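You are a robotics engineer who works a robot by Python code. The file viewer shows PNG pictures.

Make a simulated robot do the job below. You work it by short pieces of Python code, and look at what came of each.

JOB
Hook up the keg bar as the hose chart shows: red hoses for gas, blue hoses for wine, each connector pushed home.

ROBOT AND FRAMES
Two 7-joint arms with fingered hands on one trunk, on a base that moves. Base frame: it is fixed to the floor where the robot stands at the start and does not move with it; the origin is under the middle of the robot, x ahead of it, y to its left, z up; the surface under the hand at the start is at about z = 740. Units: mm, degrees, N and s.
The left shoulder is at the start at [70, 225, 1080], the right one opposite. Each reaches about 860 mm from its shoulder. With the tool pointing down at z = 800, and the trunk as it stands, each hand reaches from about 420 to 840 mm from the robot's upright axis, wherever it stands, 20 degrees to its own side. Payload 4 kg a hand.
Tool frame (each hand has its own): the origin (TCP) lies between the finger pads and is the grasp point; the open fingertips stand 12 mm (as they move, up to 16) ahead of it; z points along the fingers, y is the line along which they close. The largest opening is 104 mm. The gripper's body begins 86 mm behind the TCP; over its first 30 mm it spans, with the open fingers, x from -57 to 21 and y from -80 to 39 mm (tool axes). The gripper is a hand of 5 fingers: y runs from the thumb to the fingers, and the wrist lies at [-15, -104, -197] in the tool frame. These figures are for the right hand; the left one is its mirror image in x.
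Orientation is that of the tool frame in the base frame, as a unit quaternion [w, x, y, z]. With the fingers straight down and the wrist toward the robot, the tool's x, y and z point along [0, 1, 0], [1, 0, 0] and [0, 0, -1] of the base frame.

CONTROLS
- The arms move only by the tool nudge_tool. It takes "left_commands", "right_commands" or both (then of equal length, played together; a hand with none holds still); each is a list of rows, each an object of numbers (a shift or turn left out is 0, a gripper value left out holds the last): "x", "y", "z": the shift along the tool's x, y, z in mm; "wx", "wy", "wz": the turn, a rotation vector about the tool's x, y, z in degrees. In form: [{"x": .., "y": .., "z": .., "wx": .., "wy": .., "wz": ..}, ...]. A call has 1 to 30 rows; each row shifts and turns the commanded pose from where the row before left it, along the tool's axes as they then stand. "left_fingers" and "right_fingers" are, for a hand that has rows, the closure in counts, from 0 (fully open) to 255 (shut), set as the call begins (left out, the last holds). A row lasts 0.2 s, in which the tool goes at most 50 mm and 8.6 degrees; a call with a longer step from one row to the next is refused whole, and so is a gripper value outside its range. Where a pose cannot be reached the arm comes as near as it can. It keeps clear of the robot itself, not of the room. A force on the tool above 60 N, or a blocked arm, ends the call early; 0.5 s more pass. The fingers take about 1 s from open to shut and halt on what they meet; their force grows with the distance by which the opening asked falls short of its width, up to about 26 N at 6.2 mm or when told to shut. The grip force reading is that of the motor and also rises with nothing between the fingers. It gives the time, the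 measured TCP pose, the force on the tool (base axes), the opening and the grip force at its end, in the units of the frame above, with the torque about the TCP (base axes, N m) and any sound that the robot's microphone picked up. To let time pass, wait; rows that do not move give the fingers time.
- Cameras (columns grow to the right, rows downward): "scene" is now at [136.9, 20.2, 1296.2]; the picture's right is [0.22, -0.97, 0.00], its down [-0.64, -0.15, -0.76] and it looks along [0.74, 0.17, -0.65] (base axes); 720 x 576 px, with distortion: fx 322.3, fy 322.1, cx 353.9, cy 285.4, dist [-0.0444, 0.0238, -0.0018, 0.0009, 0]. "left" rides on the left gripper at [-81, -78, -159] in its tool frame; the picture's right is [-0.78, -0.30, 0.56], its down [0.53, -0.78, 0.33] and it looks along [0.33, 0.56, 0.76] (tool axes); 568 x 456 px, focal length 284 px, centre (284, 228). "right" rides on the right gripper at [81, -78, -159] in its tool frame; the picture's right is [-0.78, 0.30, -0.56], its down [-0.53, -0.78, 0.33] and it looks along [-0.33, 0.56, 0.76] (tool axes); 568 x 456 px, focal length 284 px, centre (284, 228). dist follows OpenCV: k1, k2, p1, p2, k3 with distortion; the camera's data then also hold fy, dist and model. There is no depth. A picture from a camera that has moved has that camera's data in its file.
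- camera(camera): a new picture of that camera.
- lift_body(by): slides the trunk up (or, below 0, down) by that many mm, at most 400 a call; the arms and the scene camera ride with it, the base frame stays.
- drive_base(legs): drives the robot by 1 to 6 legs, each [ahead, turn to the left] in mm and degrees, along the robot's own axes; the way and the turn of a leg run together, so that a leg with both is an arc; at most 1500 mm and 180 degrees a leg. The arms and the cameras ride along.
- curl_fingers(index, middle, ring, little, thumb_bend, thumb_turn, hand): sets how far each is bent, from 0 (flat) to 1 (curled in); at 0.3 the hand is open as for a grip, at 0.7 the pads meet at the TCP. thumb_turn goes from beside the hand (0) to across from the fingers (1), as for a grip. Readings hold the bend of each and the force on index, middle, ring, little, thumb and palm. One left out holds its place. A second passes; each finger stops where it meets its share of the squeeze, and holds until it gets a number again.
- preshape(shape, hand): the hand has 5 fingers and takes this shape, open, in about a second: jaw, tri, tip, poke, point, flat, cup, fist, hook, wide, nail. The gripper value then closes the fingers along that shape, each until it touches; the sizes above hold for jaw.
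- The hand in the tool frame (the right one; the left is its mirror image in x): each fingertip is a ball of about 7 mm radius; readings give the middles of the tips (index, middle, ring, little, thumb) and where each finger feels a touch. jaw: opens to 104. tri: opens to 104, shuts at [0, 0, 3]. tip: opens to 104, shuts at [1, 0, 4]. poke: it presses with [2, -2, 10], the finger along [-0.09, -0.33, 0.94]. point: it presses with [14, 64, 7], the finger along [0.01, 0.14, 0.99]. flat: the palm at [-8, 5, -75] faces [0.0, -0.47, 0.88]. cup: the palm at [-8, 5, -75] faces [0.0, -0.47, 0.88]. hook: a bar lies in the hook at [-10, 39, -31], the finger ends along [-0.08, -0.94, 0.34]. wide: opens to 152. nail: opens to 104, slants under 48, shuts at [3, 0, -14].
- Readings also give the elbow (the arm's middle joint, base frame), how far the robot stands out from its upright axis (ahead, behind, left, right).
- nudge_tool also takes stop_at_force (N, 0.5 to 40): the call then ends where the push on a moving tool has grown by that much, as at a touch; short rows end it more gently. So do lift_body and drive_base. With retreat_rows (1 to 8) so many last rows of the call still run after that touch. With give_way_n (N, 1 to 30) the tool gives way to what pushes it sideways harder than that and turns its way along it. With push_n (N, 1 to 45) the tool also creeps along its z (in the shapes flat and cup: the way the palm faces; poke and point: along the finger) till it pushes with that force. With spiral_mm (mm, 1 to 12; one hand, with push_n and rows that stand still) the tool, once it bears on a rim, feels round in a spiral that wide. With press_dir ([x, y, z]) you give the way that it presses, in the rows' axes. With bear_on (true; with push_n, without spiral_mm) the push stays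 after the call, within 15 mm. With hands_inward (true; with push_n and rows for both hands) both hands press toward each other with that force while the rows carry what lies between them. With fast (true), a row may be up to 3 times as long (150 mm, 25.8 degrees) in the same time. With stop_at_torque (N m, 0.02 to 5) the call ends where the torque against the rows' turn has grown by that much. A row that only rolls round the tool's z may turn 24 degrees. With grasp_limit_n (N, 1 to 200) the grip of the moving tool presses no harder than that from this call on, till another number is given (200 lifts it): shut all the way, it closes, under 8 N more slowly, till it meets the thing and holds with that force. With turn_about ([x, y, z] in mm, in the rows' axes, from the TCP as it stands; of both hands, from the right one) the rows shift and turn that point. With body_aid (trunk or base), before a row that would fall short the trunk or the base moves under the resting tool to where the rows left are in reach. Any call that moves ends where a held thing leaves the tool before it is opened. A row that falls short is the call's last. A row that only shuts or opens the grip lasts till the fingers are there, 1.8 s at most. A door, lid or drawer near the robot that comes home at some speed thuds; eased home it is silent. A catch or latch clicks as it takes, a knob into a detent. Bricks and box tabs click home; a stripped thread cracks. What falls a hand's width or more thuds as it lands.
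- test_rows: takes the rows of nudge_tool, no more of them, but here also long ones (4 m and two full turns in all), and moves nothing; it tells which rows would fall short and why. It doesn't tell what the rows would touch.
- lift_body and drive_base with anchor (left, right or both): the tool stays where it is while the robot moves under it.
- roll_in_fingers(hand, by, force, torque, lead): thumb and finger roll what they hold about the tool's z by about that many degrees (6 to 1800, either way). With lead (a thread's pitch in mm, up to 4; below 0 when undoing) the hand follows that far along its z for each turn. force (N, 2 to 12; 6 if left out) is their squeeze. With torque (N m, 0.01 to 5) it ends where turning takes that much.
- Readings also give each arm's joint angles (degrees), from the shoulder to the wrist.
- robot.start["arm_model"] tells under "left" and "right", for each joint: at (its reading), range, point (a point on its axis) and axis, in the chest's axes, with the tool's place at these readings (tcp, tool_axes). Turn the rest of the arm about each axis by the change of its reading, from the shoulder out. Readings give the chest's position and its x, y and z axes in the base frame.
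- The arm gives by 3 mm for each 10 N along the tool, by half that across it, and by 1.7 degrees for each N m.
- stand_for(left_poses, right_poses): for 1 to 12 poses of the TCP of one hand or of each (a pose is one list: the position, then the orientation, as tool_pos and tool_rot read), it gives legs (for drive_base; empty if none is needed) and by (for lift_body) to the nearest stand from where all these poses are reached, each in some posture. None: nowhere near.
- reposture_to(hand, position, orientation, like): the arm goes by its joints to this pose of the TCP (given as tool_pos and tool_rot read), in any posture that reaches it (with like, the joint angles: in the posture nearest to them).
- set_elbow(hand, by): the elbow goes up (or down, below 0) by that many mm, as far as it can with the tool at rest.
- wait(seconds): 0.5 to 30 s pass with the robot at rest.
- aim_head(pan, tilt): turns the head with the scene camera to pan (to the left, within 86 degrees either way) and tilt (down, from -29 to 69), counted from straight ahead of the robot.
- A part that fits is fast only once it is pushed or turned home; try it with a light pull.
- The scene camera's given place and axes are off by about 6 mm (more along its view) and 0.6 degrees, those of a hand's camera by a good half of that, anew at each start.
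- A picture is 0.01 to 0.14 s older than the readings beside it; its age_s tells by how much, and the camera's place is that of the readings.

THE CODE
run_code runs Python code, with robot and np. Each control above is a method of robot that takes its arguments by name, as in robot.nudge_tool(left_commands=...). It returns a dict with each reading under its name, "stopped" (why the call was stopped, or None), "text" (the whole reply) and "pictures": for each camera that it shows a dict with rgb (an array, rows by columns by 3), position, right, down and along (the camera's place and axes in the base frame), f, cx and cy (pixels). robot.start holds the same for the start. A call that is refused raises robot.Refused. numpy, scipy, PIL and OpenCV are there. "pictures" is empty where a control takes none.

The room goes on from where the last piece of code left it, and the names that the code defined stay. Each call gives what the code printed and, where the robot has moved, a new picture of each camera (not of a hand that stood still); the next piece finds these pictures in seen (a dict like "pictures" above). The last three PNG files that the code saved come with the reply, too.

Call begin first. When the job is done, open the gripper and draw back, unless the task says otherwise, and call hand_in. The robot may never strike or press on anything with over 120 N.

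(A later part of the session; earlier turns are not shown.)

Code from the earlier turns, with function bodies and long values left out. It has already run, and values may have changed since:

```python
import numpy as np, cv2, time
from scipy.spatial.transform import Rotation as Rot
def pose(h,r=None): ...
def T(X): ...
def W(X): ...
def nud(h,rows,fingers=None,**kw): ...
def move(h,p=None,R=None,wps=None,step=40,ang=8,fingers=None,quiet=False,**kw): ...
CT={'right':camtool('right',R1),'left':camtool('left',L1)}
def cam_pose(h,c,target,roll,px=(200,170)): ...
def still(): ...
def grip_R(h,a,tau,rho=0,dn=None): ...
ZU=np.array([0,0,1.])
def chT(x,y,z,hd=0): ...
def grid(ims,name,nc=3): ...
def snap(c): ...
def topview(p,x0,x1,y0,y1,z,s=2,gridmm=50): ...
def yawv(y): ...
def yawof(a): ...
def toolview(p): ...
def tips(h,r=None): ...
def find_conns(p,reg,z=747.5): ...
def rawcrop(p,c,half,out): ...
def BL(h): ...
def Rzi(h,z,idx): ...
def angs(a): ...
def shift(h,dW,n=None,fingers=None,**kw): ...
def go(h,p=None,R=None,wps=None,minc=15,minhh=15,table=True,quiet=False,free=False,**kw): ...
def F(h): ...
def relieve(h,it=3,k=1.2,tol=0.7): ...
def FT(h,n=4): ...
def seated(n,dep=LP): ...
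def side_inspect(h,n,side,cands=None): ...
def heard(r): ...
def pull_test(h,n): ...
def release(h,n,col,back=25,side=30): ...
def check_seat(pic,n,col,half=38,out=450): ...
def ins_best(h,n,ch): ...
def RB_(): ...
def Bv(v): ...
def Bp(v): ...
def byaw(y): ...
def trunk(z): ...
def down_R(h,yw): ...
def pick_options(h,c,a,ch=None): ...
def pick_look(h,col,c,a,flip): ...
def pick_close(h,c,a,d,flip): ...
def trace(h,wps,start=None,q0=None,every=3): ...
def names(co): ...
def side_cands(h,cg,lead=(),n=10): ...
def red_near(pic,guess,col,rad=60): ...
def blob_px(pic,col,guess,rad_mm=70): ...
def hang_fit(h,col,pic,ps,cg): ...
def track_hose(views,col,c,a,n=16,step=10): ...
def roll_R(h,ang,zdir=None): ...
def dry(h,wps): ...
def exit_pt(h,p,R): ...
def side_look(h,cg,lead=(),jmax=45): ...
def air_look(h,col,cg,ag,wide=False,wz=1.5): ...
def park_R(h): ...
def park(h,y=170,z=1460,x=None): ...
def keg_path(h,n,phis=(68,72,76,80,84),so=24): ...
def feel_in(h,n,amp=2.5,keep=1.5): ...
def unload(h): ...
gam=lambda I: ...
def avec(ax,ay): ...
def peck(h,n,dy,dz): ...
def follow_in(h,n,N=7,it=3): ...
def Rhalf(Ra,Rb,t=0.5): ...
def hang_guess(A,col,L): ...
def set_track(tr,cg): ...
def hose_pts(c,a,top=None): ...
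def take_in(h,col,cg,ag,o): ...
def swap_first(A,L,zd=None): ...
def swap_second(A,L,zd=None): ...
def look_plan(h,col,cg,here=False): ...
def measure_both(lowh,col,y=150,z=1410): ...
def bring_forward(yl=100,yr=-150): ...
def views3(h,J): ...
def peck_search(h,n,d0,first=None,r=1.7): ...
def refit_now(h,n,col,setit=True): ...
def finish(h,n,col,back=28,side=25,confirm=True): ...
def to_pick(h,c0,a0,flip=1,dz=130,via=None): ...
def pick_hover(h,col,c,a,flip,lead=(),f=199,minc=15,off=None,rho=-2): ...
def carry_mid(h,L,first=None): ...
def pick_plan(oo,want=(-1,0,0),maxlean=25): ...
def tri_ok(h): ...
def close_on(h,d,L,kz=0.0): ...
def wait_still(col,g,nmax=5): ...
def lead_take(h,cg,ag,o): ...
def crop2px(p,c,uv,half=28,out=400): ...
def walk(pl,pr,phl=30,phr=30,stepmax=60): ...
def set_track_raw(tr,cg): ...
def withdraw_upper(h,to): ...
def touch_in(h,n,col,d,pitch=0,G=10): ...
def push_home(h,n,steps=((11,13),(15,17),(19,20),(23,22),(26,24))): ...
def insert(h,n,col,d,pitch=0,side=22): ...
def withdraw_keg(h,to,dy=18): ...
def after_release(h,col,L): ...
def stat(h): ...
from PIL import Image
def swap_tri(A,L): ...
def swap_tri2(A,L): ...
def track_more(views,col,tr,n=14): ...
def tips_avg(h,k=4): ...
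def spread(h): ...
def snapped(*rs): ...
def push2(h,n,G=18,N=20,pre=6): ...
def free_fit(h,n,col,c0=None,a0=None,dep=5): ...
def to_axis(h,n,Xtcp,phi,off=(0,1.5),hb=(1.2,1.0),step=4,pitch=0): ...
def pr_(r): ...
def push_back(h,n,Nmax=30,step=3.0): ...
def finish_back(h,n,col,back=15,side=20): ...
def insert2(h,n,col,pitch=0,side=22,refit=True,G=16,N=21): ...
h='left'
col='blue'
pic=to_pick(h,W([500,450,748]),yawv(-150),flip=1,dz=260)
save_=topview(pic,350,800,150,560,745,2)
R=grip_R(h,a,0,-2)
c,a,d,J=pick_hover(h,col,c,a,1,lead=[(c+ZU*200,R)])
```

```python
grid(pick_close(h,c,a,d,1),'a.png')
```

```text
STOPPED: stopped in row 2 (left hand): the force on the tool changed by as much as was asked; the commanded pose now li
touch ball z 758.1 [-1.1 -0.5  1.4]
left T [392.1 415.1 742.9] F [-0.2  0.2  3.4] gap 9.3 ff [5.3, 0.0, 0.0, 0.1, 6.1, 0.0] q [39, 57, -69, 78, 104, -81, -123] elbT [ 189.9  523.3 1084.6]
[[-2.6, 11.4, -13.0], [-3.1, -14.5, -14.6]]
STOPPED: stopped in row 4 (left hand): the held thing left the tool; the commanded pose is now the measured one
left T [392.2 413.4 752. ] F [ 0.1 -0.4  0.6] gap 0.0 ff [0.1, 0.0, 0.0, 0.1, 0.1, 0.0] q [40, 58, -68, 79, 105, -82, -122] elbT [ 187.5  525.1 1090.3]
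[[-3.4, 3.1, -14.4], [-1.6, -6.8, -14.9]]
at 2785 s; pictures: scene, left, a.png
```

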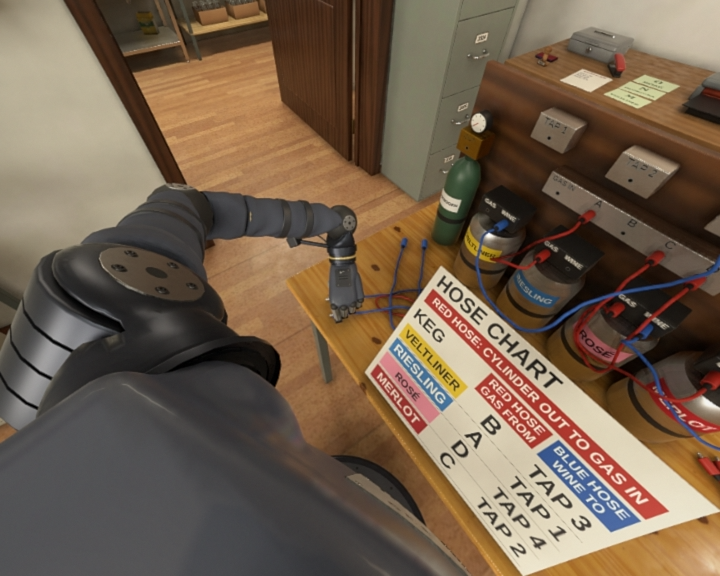

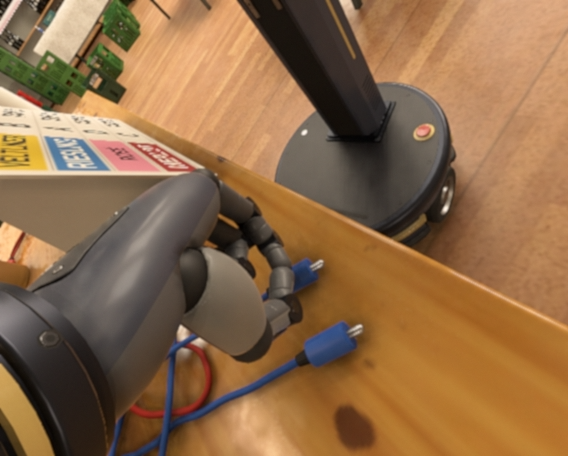

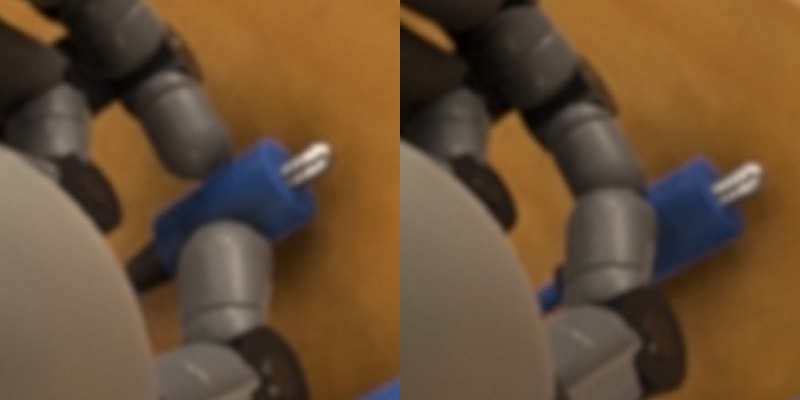

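```python
R=grip_R(h,a,0,-2); nud(h,[{}]*5,fingers=201)
move(h,c-R@BL(h)+[0,0,17],R,step=6,quiet=True)
c,a,d,J=pick_look(h,col,c,a,1)
p0,R0_=pose(h); tgt=p0+R0_@BL(h)+d-R@BL(h)
move(h,tgt+[0,0,14],R,quiet=True,step=5)
r=move(h,tgt+[0,0,-3],R,step=2,stop_at_force=1.5,quiet=True); p,R=pose(h); print('ball z',(p+R@BL(h))[2],T(r[h+'_force']),r[h+'_finger forces'],r.get(h+'_touch'),tips(h).tolist())
grid([J,rawcrop(toolview(snap(h)),BL(h),60,550),rawcrop(snap('scene'),c,70,550)],'a.png')
```

```text
conn [391.8 415.3 747.8] yaw 149.7 {'n': [27], 'rms': 0.12, 'sd': [0.1, 0.1, 0.1, 0.5, 0.2]} offset along 1.1 side -1.9 z -17.3 gap 22.7
STOPPED: stopped in row 3 (left hand): the force on the tool changed by as much as was asked; the commanded pose now li
ball z 759.6720161621737 [-0.7  0.3  0.6] [0.0, 0.0, 0.0, 0.0, 0.2, 0.0] None [[-1.6, 18.8, -13.5], [8.2, -3.5, -48.2], [25.1, -7.2, -56.0], [36.9, -8.5, -62.4], [-1.9, -19.1, -14.8]]
at 2790 s; pictures: scene, left, a.png
```

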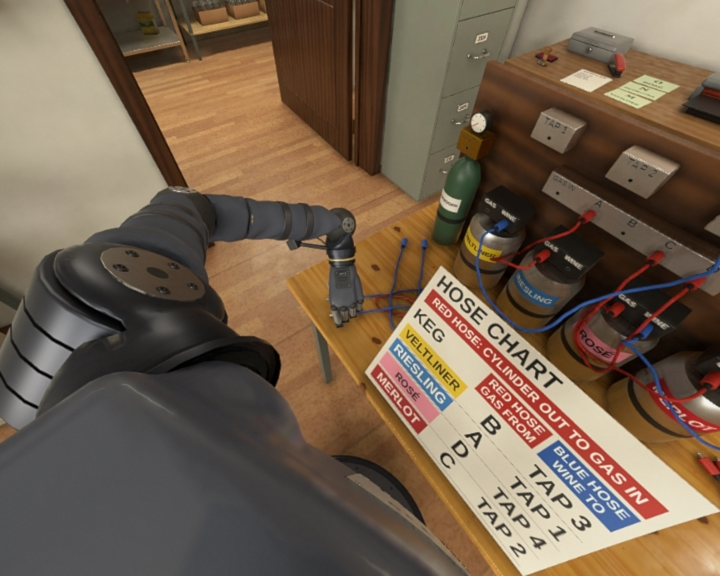

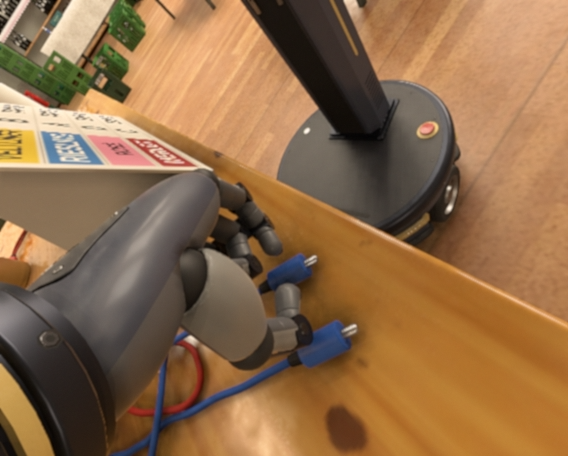

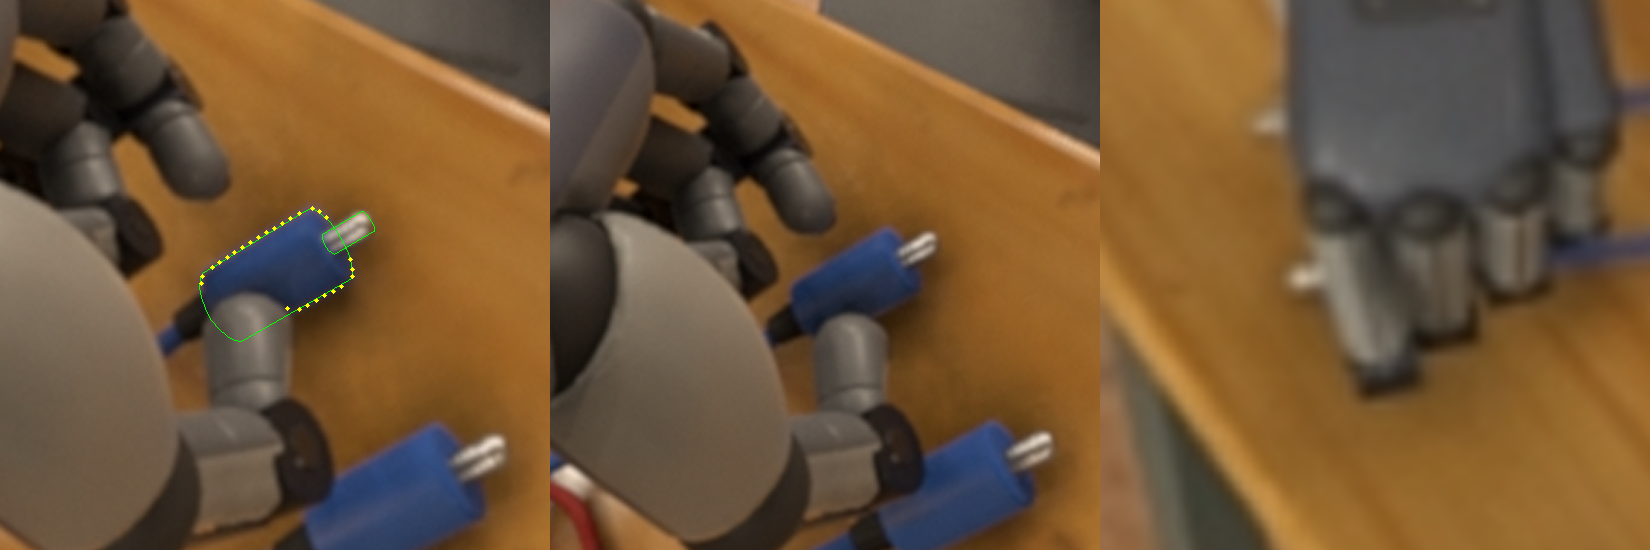

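```python
for i in range(5):
    shift(h,-ZU*2.5,n=1); r=nud(h,[{}]*3); p,R=pose(h); f=T(r[h+'_mean force'])
    print('ball z %.1f'%(p+R@BL(h))[2],f,r[h+'_finger forces'],r.get(h+'_touch'))
    if f[2]>1.5: break
grid([rawcrop(toolview(snap(h)),BL(h),60,550)],'a.png')
```

```text
ball z 757.3 [-0.3 -0.7  1.8] [0.0, 0.0, 0.0, 0.0, 0.1, 0.0] None
at 2792 s; pictures: scene, a.png
```

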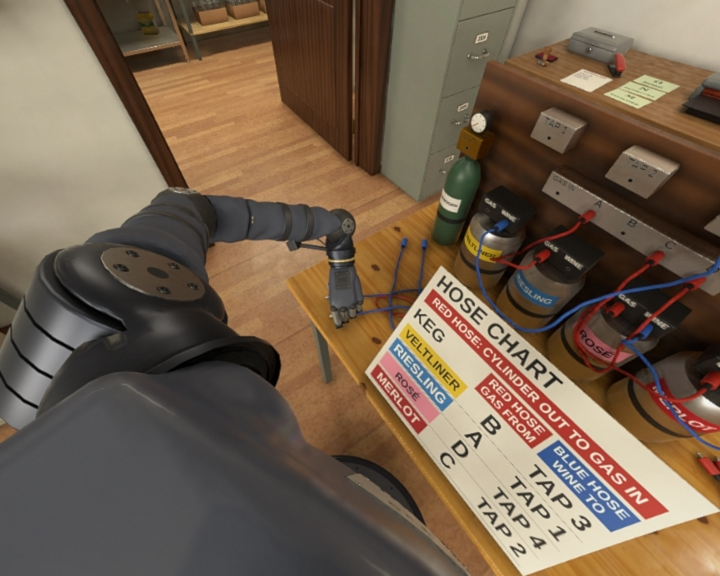

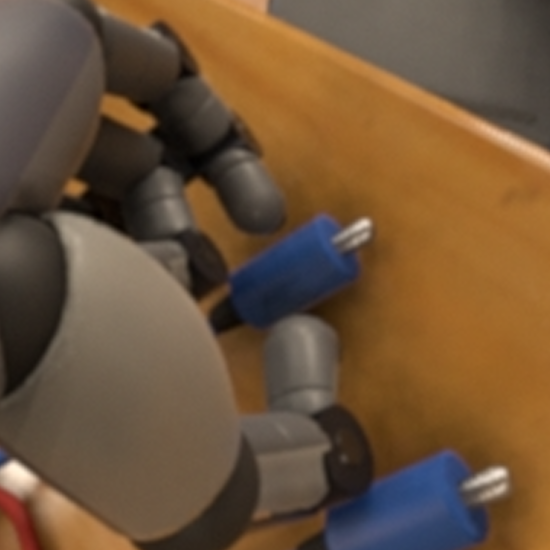

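```python
R=pose(h)[1]; yh=R[:,1].copy(); yh[2]=0; yh/=np.linalg.norm(yh)
shift(h,yh*4+ZU*0.5,n=2)
for i in range(6):
    shift(h,yh*2.5-ZU*1.3,n=1); r=nud(h,[{}]*3); p,R=pose(h); f=T(r[h+'_mean force'])
    print('ball z %.1f'%(p+R@BL(h))[2],f,r[h+'_finger forces'],r.get(h+'_touch'))
    if np.linalg.norm(f)>3: break
shift(h,-yh*3+ZU*12,n=3)
c,a,d,J=pick_look(h,col,c+yh*14,a,1); grid([J],'a.png')
```

```text
ball z 755.2 [-0.3 -0.1  0.2] [0.0, 0.0, 0.0, 0.0, 0.0, 0.0] None
ball z 754.1 [0.1 0.1 0.1] [0.0, 0.1, 0.0, 0.1, 0.0, 0.1] None
ball z 753.0 [0.  0.2 0.2] [0.1, 0.0, 0.0, 0.0, 0.2, 0.0] None
ball z 752.4 [-0.1  0.2 -0.1] [0.0, 0.0, 0.0, 0.0, 0.0, 0.0] None
ball z 749.4 [-0.1 -0.   0.1] [0.0, 0.1, 0.1, 0.0, 0.0, 0.0] None
ball z 747.5 [ 0.1  0.1 -0.3] [0.0, 0.0, 0.0, 0.1, 0.1, 0.0] None
conn [383.6 400.9 747.8] yaw 153.4 {'n': [26], 'rms': 0.14, 'sd': [0.1, 0.1, 0.1, 0.6, 0.2]} offset along -1.6 side 0.0 z -13.6 gap 22.9
at 2802 s; pictures: scene, left, a.png
```

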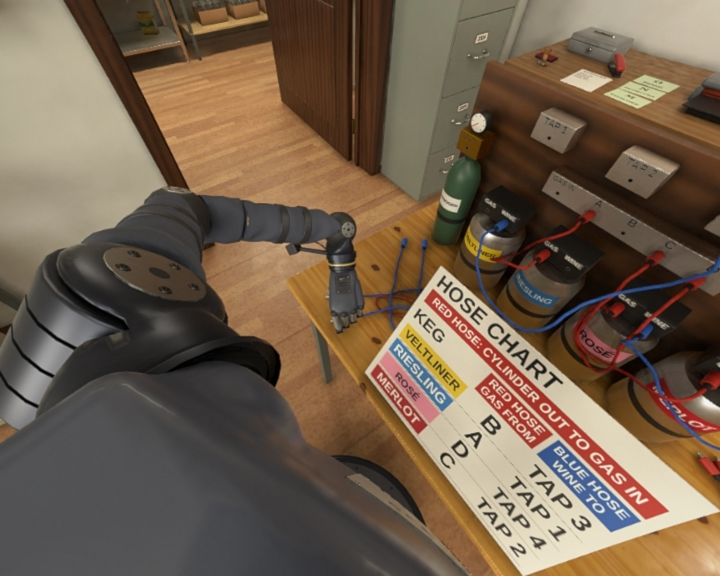

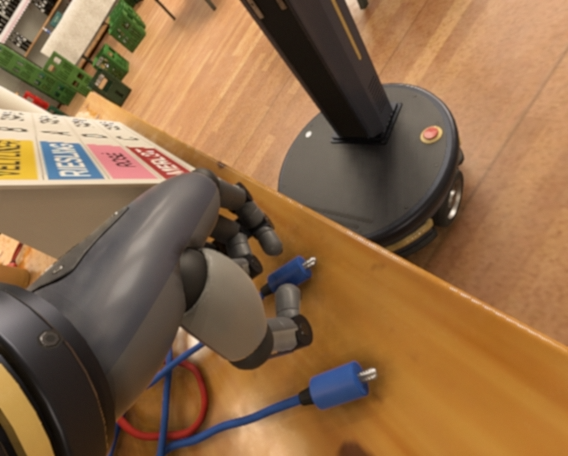

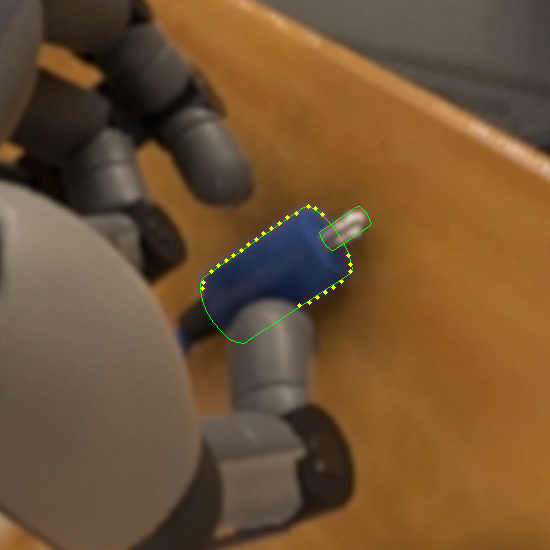

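```python
grid(pick_close(h,c,a,d,1),'a.png')
```

```text
STOPPED: stopped in row 6 (left hand): the force on the tool changed by as much as was asked; the commanded pose now li
touch ball z 746.9 [0.4 0.2 0.9]
left T [386.7 399.5 733. ] F [ 0.4 -0.4  3. ] gap 11.4 ff [5.3, 0.0, 0.1, 0.1, 7.0, 0.0] q [37, 57, -68, 79, 104, -78, -120] elbT [ 184.7  522.6 1078.5]
[[-2.8, 12.4, -14.7], [-2.8, -14.3, -14.1]]
left T [386.4 399.7 753.9] F [ 1.3  0.4 -0.1] gap 10.5 ff [7.5, 0.0, 0.0, 0.0, 7.5, 0.0] q [37, 59, -67, 83, 105, -80, -118] elbT [ 176.2  531.4 1090.2]
[[-3.0, 10.6, -14.5], [-1.7, -13.2, -15.0]]
at 2812 s; pictures: scene, left, a.png
```

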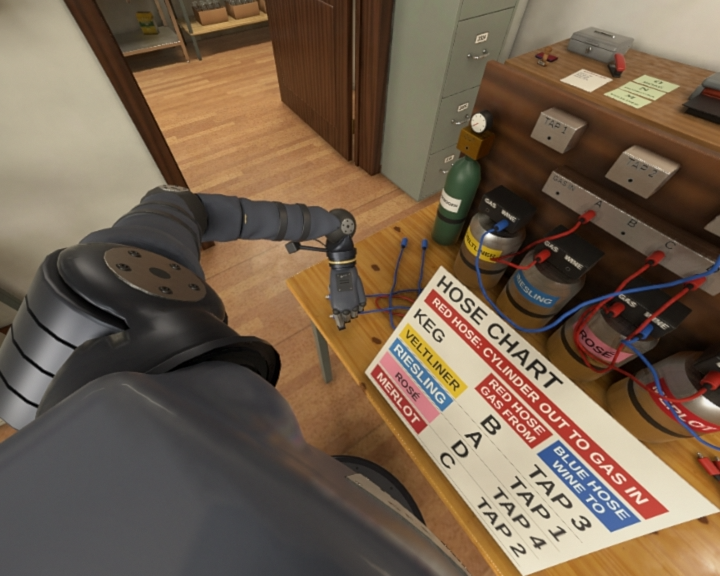

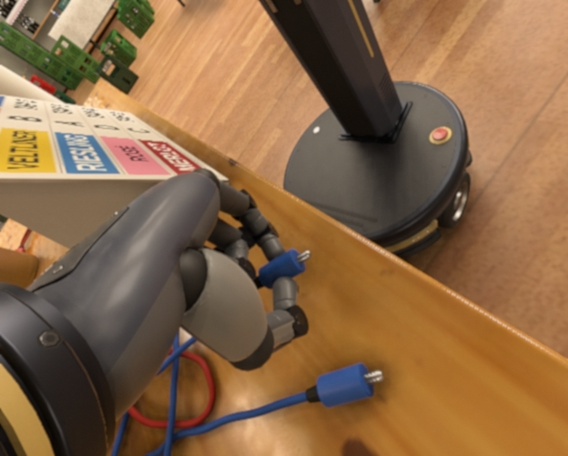

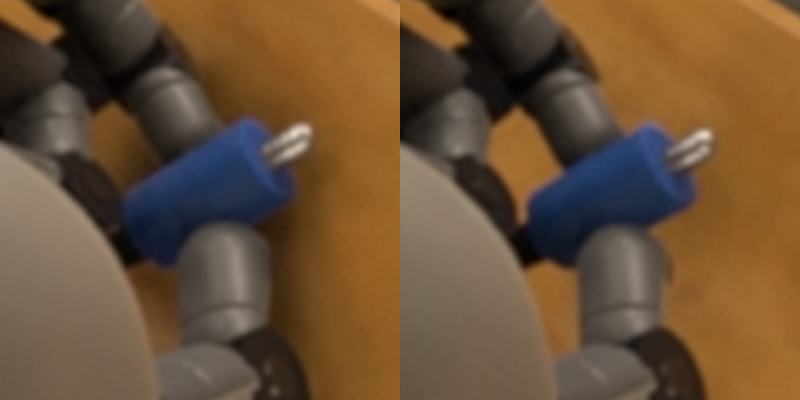

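```python
R0p=pose(h)[1]
for yw in (-70,-90,-110):
    Ru=grip_R(h,ZU,-10,0,dn=yawv(yw))
    wps=[(W([420,405,880]),Rhalf(R0p,Ru,0.3)),(W([490,400,1020]),Rhalf(R0p,Ru,0.7)),(W([530,400,1150]),Ru),(W([540,410,1330]),Ru)]
    print(yw); dry(h,wps)
```

```text
-70
left [420, 405, 880] hand 34 table#22 arm 167 self 199 hh 746 jump 5 m 22 fail None q [51, 63, -75, 71, 142, -89, -96]
left [490, 400, 1020] hand 118 chart#19 arm 218 self 207 hh 725 jump 10 m 1 fail None q [28, 70, -41, 81, 162, -69, -47]
left [530, 400, 1150] hand 142 chart#17 arm 278 self 217 hh 703 jump 17 m 1 fail None q [-13, 76, 12, 109, 145, -31, 14]
left [540, 410, 1330] hand 215 chart#22 arm 323 self 228 hh 701 jump 11 m 8 fail None q [-5, 97, 20, 103, 155, -36, 30]
-90
left [420, 405, 880] hand 37 table#22 arm 170 self 198 hh 743 jump 5 m 23 fail None q [54, 61, -76, 70, 136, -92, -94]
left [490, 400, 1020] hand 113 chart#29 arm 228 self 203 hh 717 jump 7 m 12 fail None q [43, 62, -48, 69, 151, -87, -42]
left [530, 400, 1150] hand 139 chart#17 arm 274 self 205 hh 706 jump 8 m 14 fail None q [26, 71, -19, 91, 149, -59, 7]
left [540, 410, 1330] hand 202 cyl#21 arm 321 self 215 hh 705 jump 5 m 15 fail None q [59, 67, -24, 84, 137, -71, 35]
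-110
left [420, 405, 880] hand 40 table#22 arm 173 self 198 hh 740 jump 5 m 19 fail None q [56, 59, -76, 70, 131, -96, -93]
left [490, 400, 1020] hand 108 chart#29 arm 201 self 198 hh 708 jump 7 m 11 fail None q [62, 56, -71, 58, 153, -100, -47]
left [530, 400, 1150] hand 133 chart#19 arm 225 self 199 hh 701 jump 9 m 10 fail None q [51, 61, -39, 71, 149, -86, 3]
left [540, 410, 1330] hand 174 cyl#7 arm 262 self 200 hh 699 jump 4 m 15 fail None q [74, 54, -34, 63, 141, -95, 26]
at 2812 s; pictures: none, as the robot has not moved
```

```python
Ru=grip_R(h,ZU,-10,0,dn=yawv(-90))
wps=[(W([420,405,880]),Rhalf(R0p,Ru,0.3)),(W([490,400,1020]),Rhalf(R0p,Ru,0.7)),(W([530,400,1150]),Ru),(W([540,410,1330]),Ru)]
ims=[]
for w in wps[:2]:
    r=go(h,wps=[w],table=False,stop_at_force=3,step=12,ang=5); ps=snap('scene'); ims.append(rawcrop(ps,W([540,390,830]),240,600))
    if r['stopped']: break
ims.append(rawcrop(toolview(snap(h)),BL(h),35,600)); grid(ims,'a.png')
```

```text
left T [420.8 405.7 881.1] F [-0.2 -0.4 -0.4] gap 10.0 ff [7.7, 0.0, 0.0, 0.0, 7.6, 0.1] q [45, 59, -61, 70, 130, -96, -90] elbT [ 197.4  534.2 1110. ]
left T [ 489.4  399.  1019.3] F [-0.6 -0.7 -0.2] gap 10.4 ff [8.3, 0.1, 0.0, 0.1, 8.4, 0.0] q [41, 62, -45, 70, 150, -86, -41] elbT [ 179.2  538.2 1112.2]
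at 2826 s; pictures: scene, left, a.png
```

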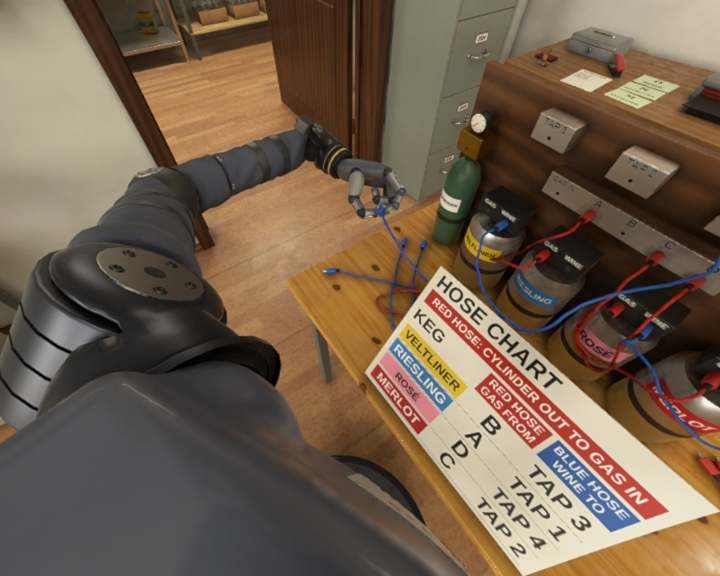

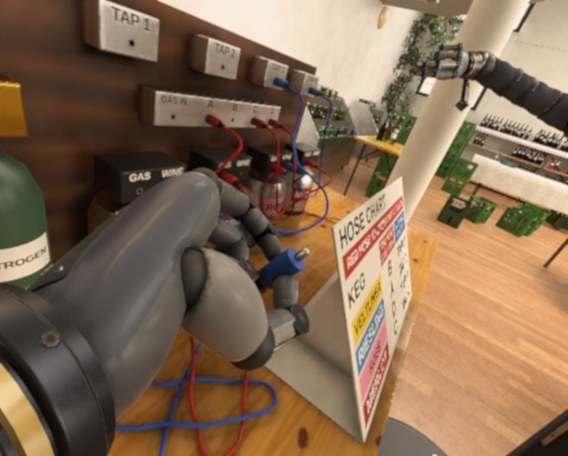

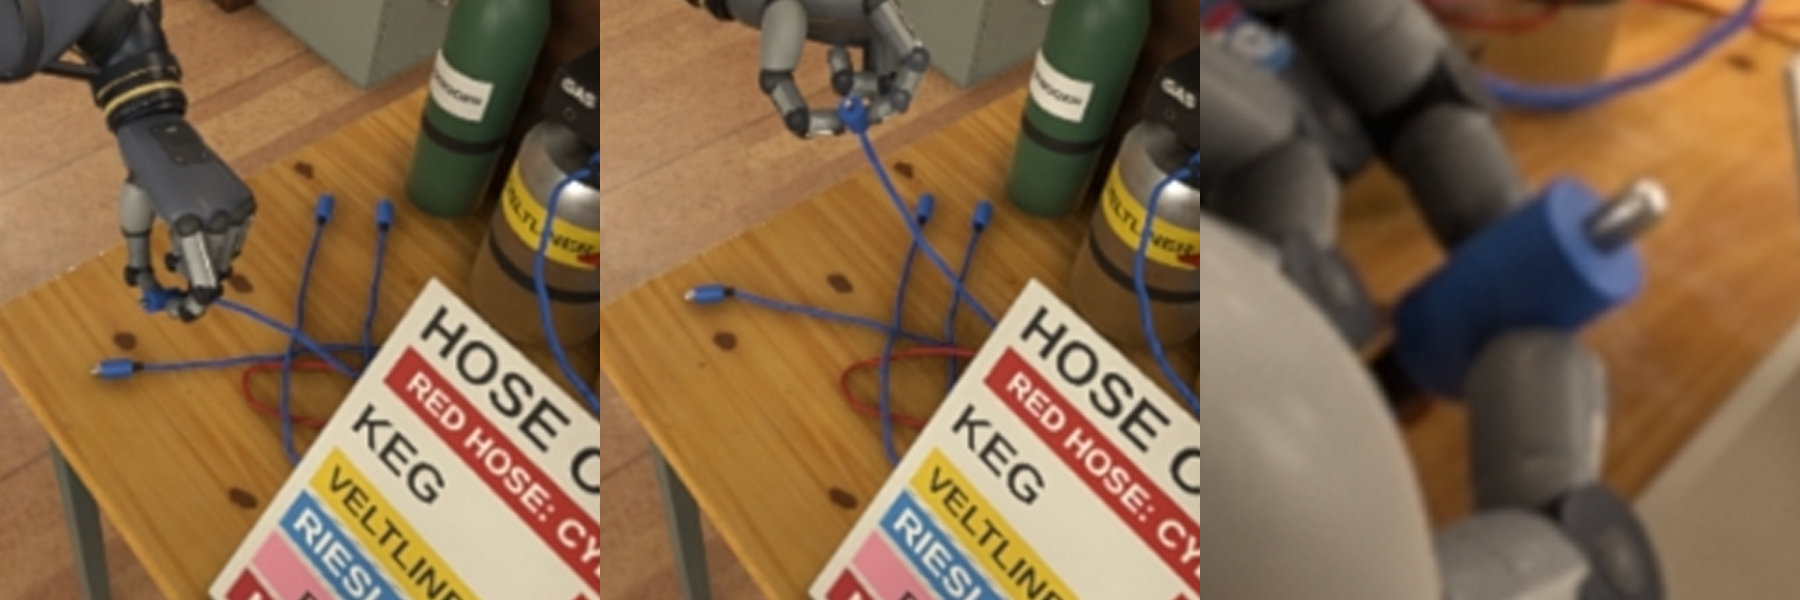

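```python
Rr=Rzi('right',W([.75,.75,-.5]),W([-.3,0,-1])); pr_w=W([690,-40,1230]); dry('right',[(pr_w,Rr)])
go('right',pr_w,Rr,free=True,quiet=True); still()
grid([rawcrop(snap('right'),W([570,340,800]),220,700)],'a.png')
```

```text
right [690, -40, 1230] hand 118 plugs#17 arm 190 self 213 hh 468 jump 20 m 6 fail None q [83, 65, -67, 103, 140, -43, -113]
at 2829 s; pictures: scene, right, a.png
```

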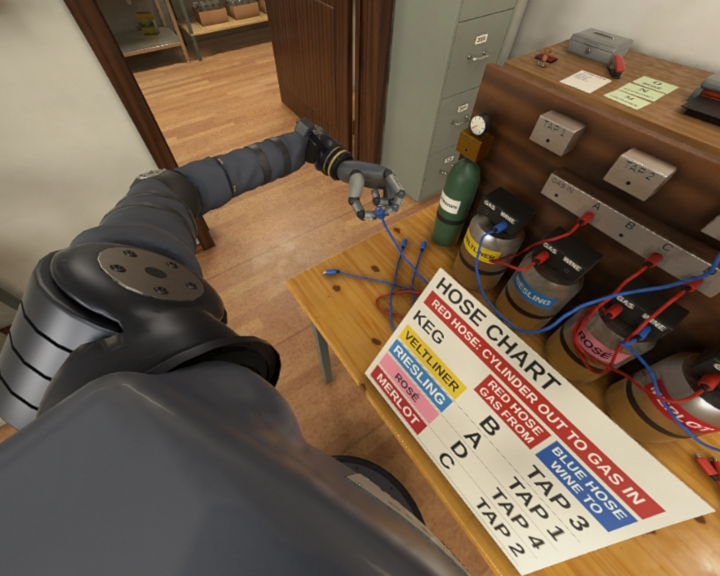

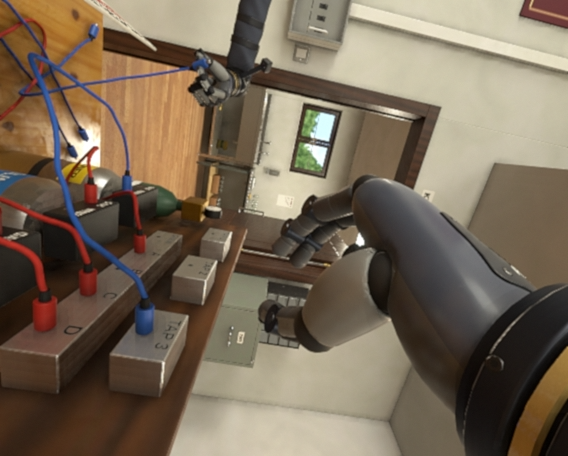

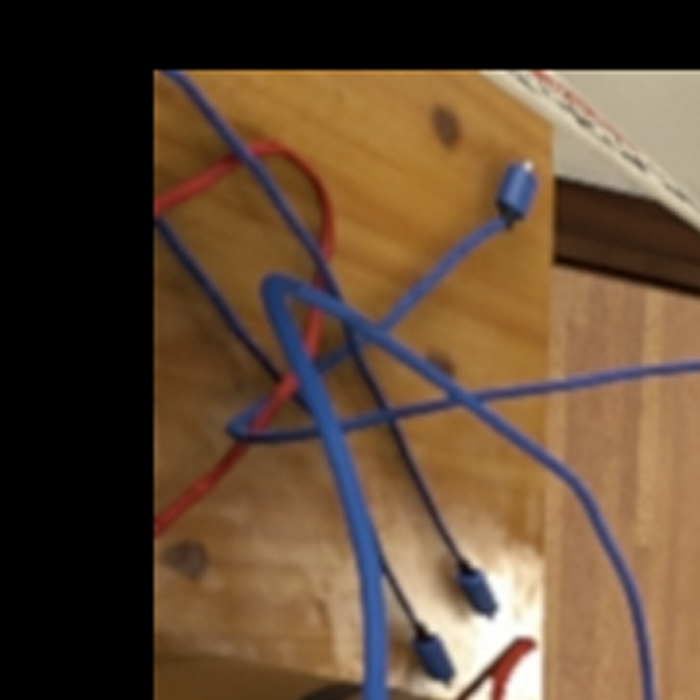

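```python
p,R=pose('right'); cpos=p+R@CT['right'][0]
best=min(((Rot.from_matrix(cam_pose('right',cpos,W([570,330,800]),ro,(130,130))[1]@R.T).magnitude(),ro) for ro in range(0,360,5)))
p1,R1=cam_pose('right',cpos,W([570,330,800]),best[1],(130,130)); print(best,T(p1)); dry('right',[(p1,R1)])
try: go('right',p1,R1,free=True,quiet=True)
except RuntimeError as e: print(e)
ims=[]
for w in [(W([520,410,1085]),Rhalf(R0p,Ru,0.85)),(W([540,420,1150]),Ru),(W([545,425,1200]),Ru)]:
    r=go(h,wps=[w],table=False,stop_at_force=2.5,step=8,ang=4); ims.append(rawcrop(snap('right'),W([570,340,830]),240,600))
    if r['stopped']: break
grid(ims,'a.png')
```

```text
(0.21860135739858322, 345) [ 670.9  -31.7 1193.5]
right [671, -32, 1194] hand 102 plugs#17 arm 182 self 210 hh 445 jump 3 m 19 fail None q [91, 63, -79, 102, 138, -51, -114]
left T [ 519.2  410.3 1086.3] F [-0.5 -0.7 -0.4] gap 9.5 ff [8.6, 0.0, 0.0, 0.1, 8.6, 0.0] q [33, 62, -28, 75, 147, -78, -16] elbT [ 164.9  537.3 1109.2]
left T [ 541.   418.6 1150.2] F [-0.7 -0.9  0. ] gap 9.5 ff [8.7, 0.0, 0.1, 0.0, 8.6, 0.0] q [28, 67, -18, 85, 145, -64, 8] elbT [ 136.2  545.7 1122. ]
left T [ 545.   428.1 1199.2] F [ 0.6 -0.2 -0.9] gap 9.5 ff [8.5, 0.1, 0.0, 0.0, 8.7, 0.0] q [36, 67, -19, 84, 142, -67, 15] elbT [ 151.6  549.7 1138.7]
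at 2841 s; pictures: scene, right, left, a.png
```

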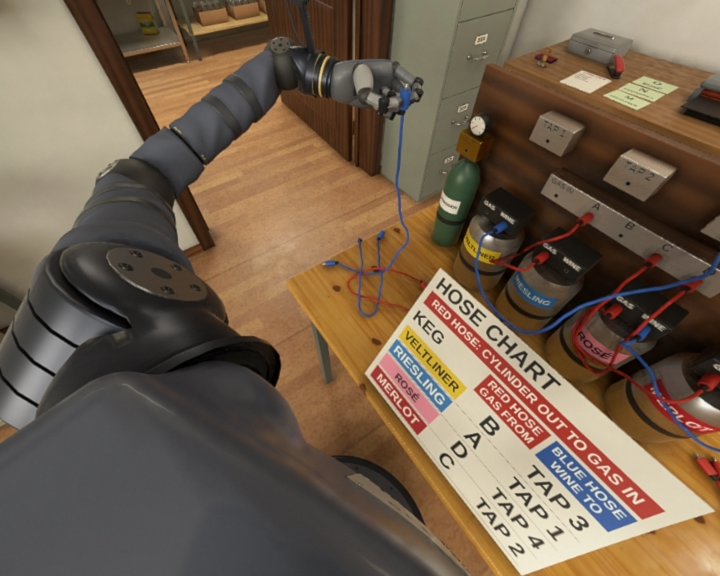

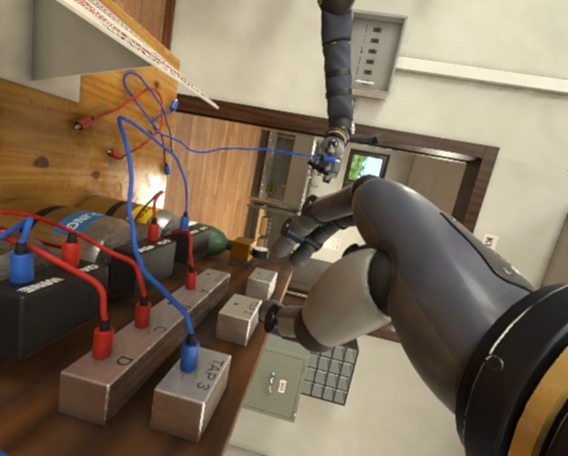

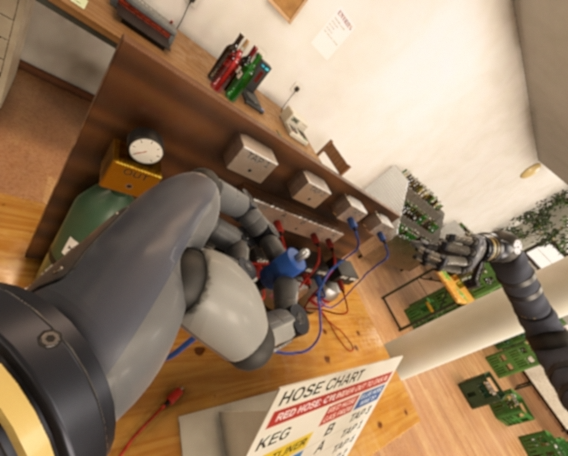

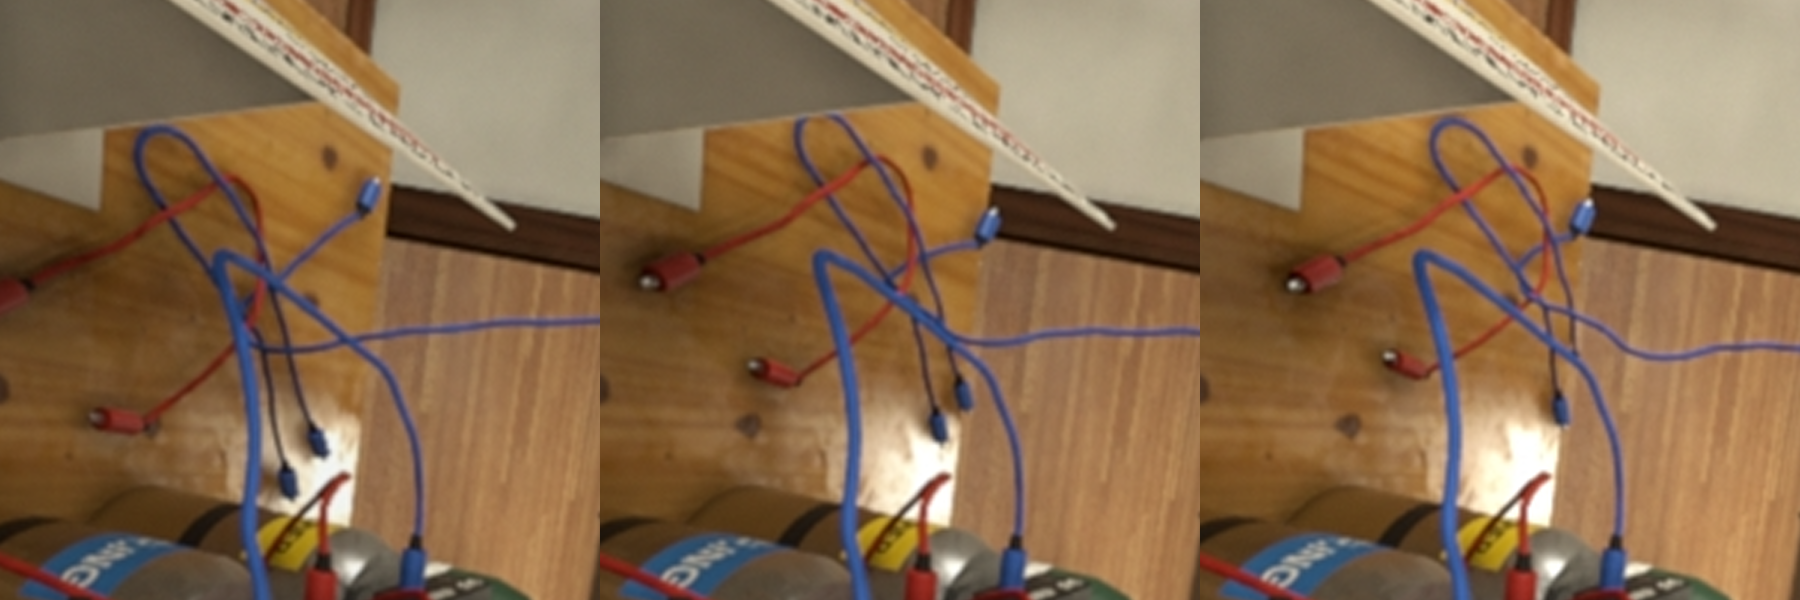

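```python
ps=snap('scene'); pr=snap('right')
grid([topview(ps,330,800,150,680,745,1.6),topview(pr,330,800,150,680,745,1.6)],'a.png')
grid([rawcrop(ps,W([540,470,760]),170,800),rawcrop(pr,W([540,470,760]),170,800)],'b.png')
```

```text
at 2844 s; pictures: a.png, b.png
```

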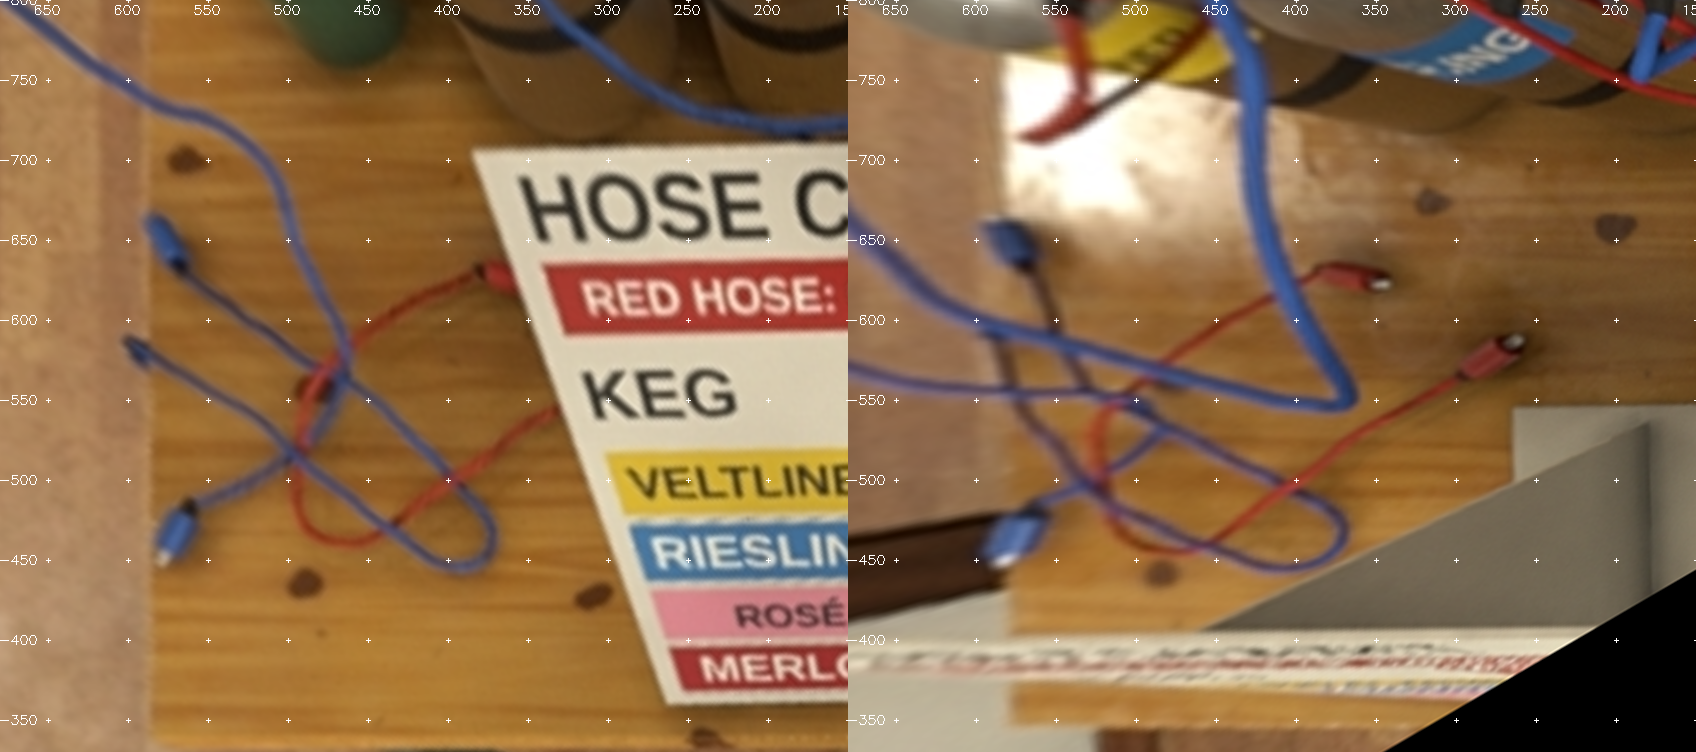

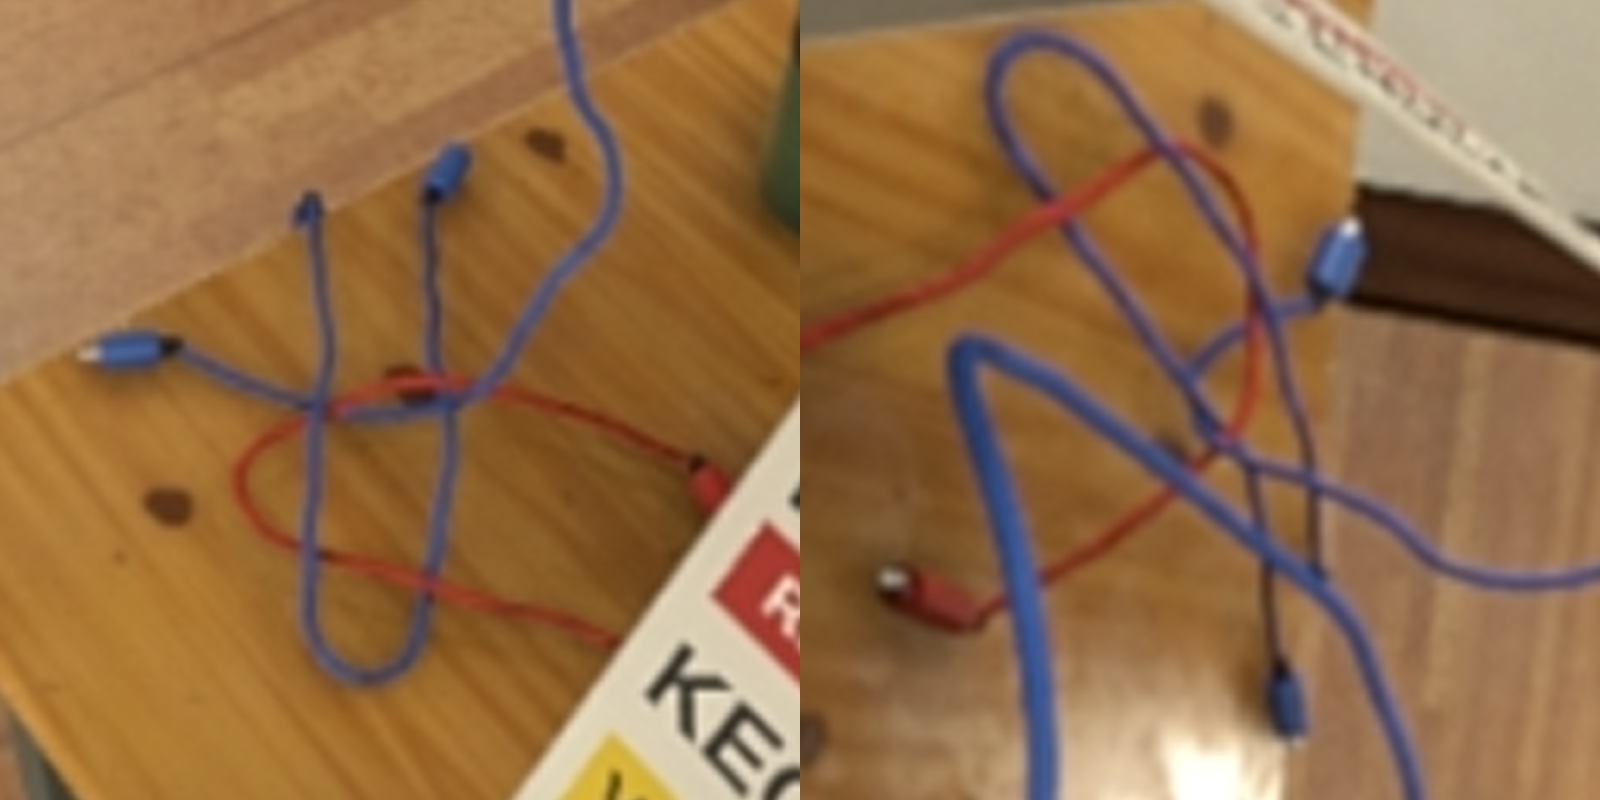

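```python
ims=[]
for w in [(W([565,350,1180]),Ru),(W([585,280,1170]),Ru),(W([595,230,1160]),Ru)]:
    r=go(h,wps=[w],table=False,stop_at_force=2.5,step=6,ang=4); ims.append(rawcrop(snap('scene'),W([550,440,780]),200,600))
    if r['stopped']: break
grid(ims,'a.png'); grid([topview(snap('scene'),330,800,150,680,745,1.6),topview(snap('right'),330,800,150,680,745,1.6)],'b.png')
```

```text
left T [ 563.4  348.9 1181.3] F [ 0.5  0.7 -1.3] gap 9.7 ff [9.2, 0.0, 0.0, 0.0, 9.2, 0.0] q [35, 63, -22, 95, 136, -55, 20] elbT [ 158.9  541.5 1119.4]
left T [ 585.4  278.9 1168.5] F [-0.4 -0.3  0.3] gap 9.2 ff [8.6, 0.0, 0.0, 0.0, 8.6, 0.0] q [38, 58, -30, 102, 128, -45, 27] elbT [ 186.8  528.4 1103.8]
left T [ 594.2  228.8 1159.5] F [-0.6  0.1 -1. ] gap 9.2 ff [8.8, 0.1, 0.1, 0.0, 8.8, 0.0] q [41, 54, -35, 105, 120, -39, 34] elbT [ 206.9  519.9 1097.2]
at 2857 s; pictures: scene, left, a.png, b.png
```

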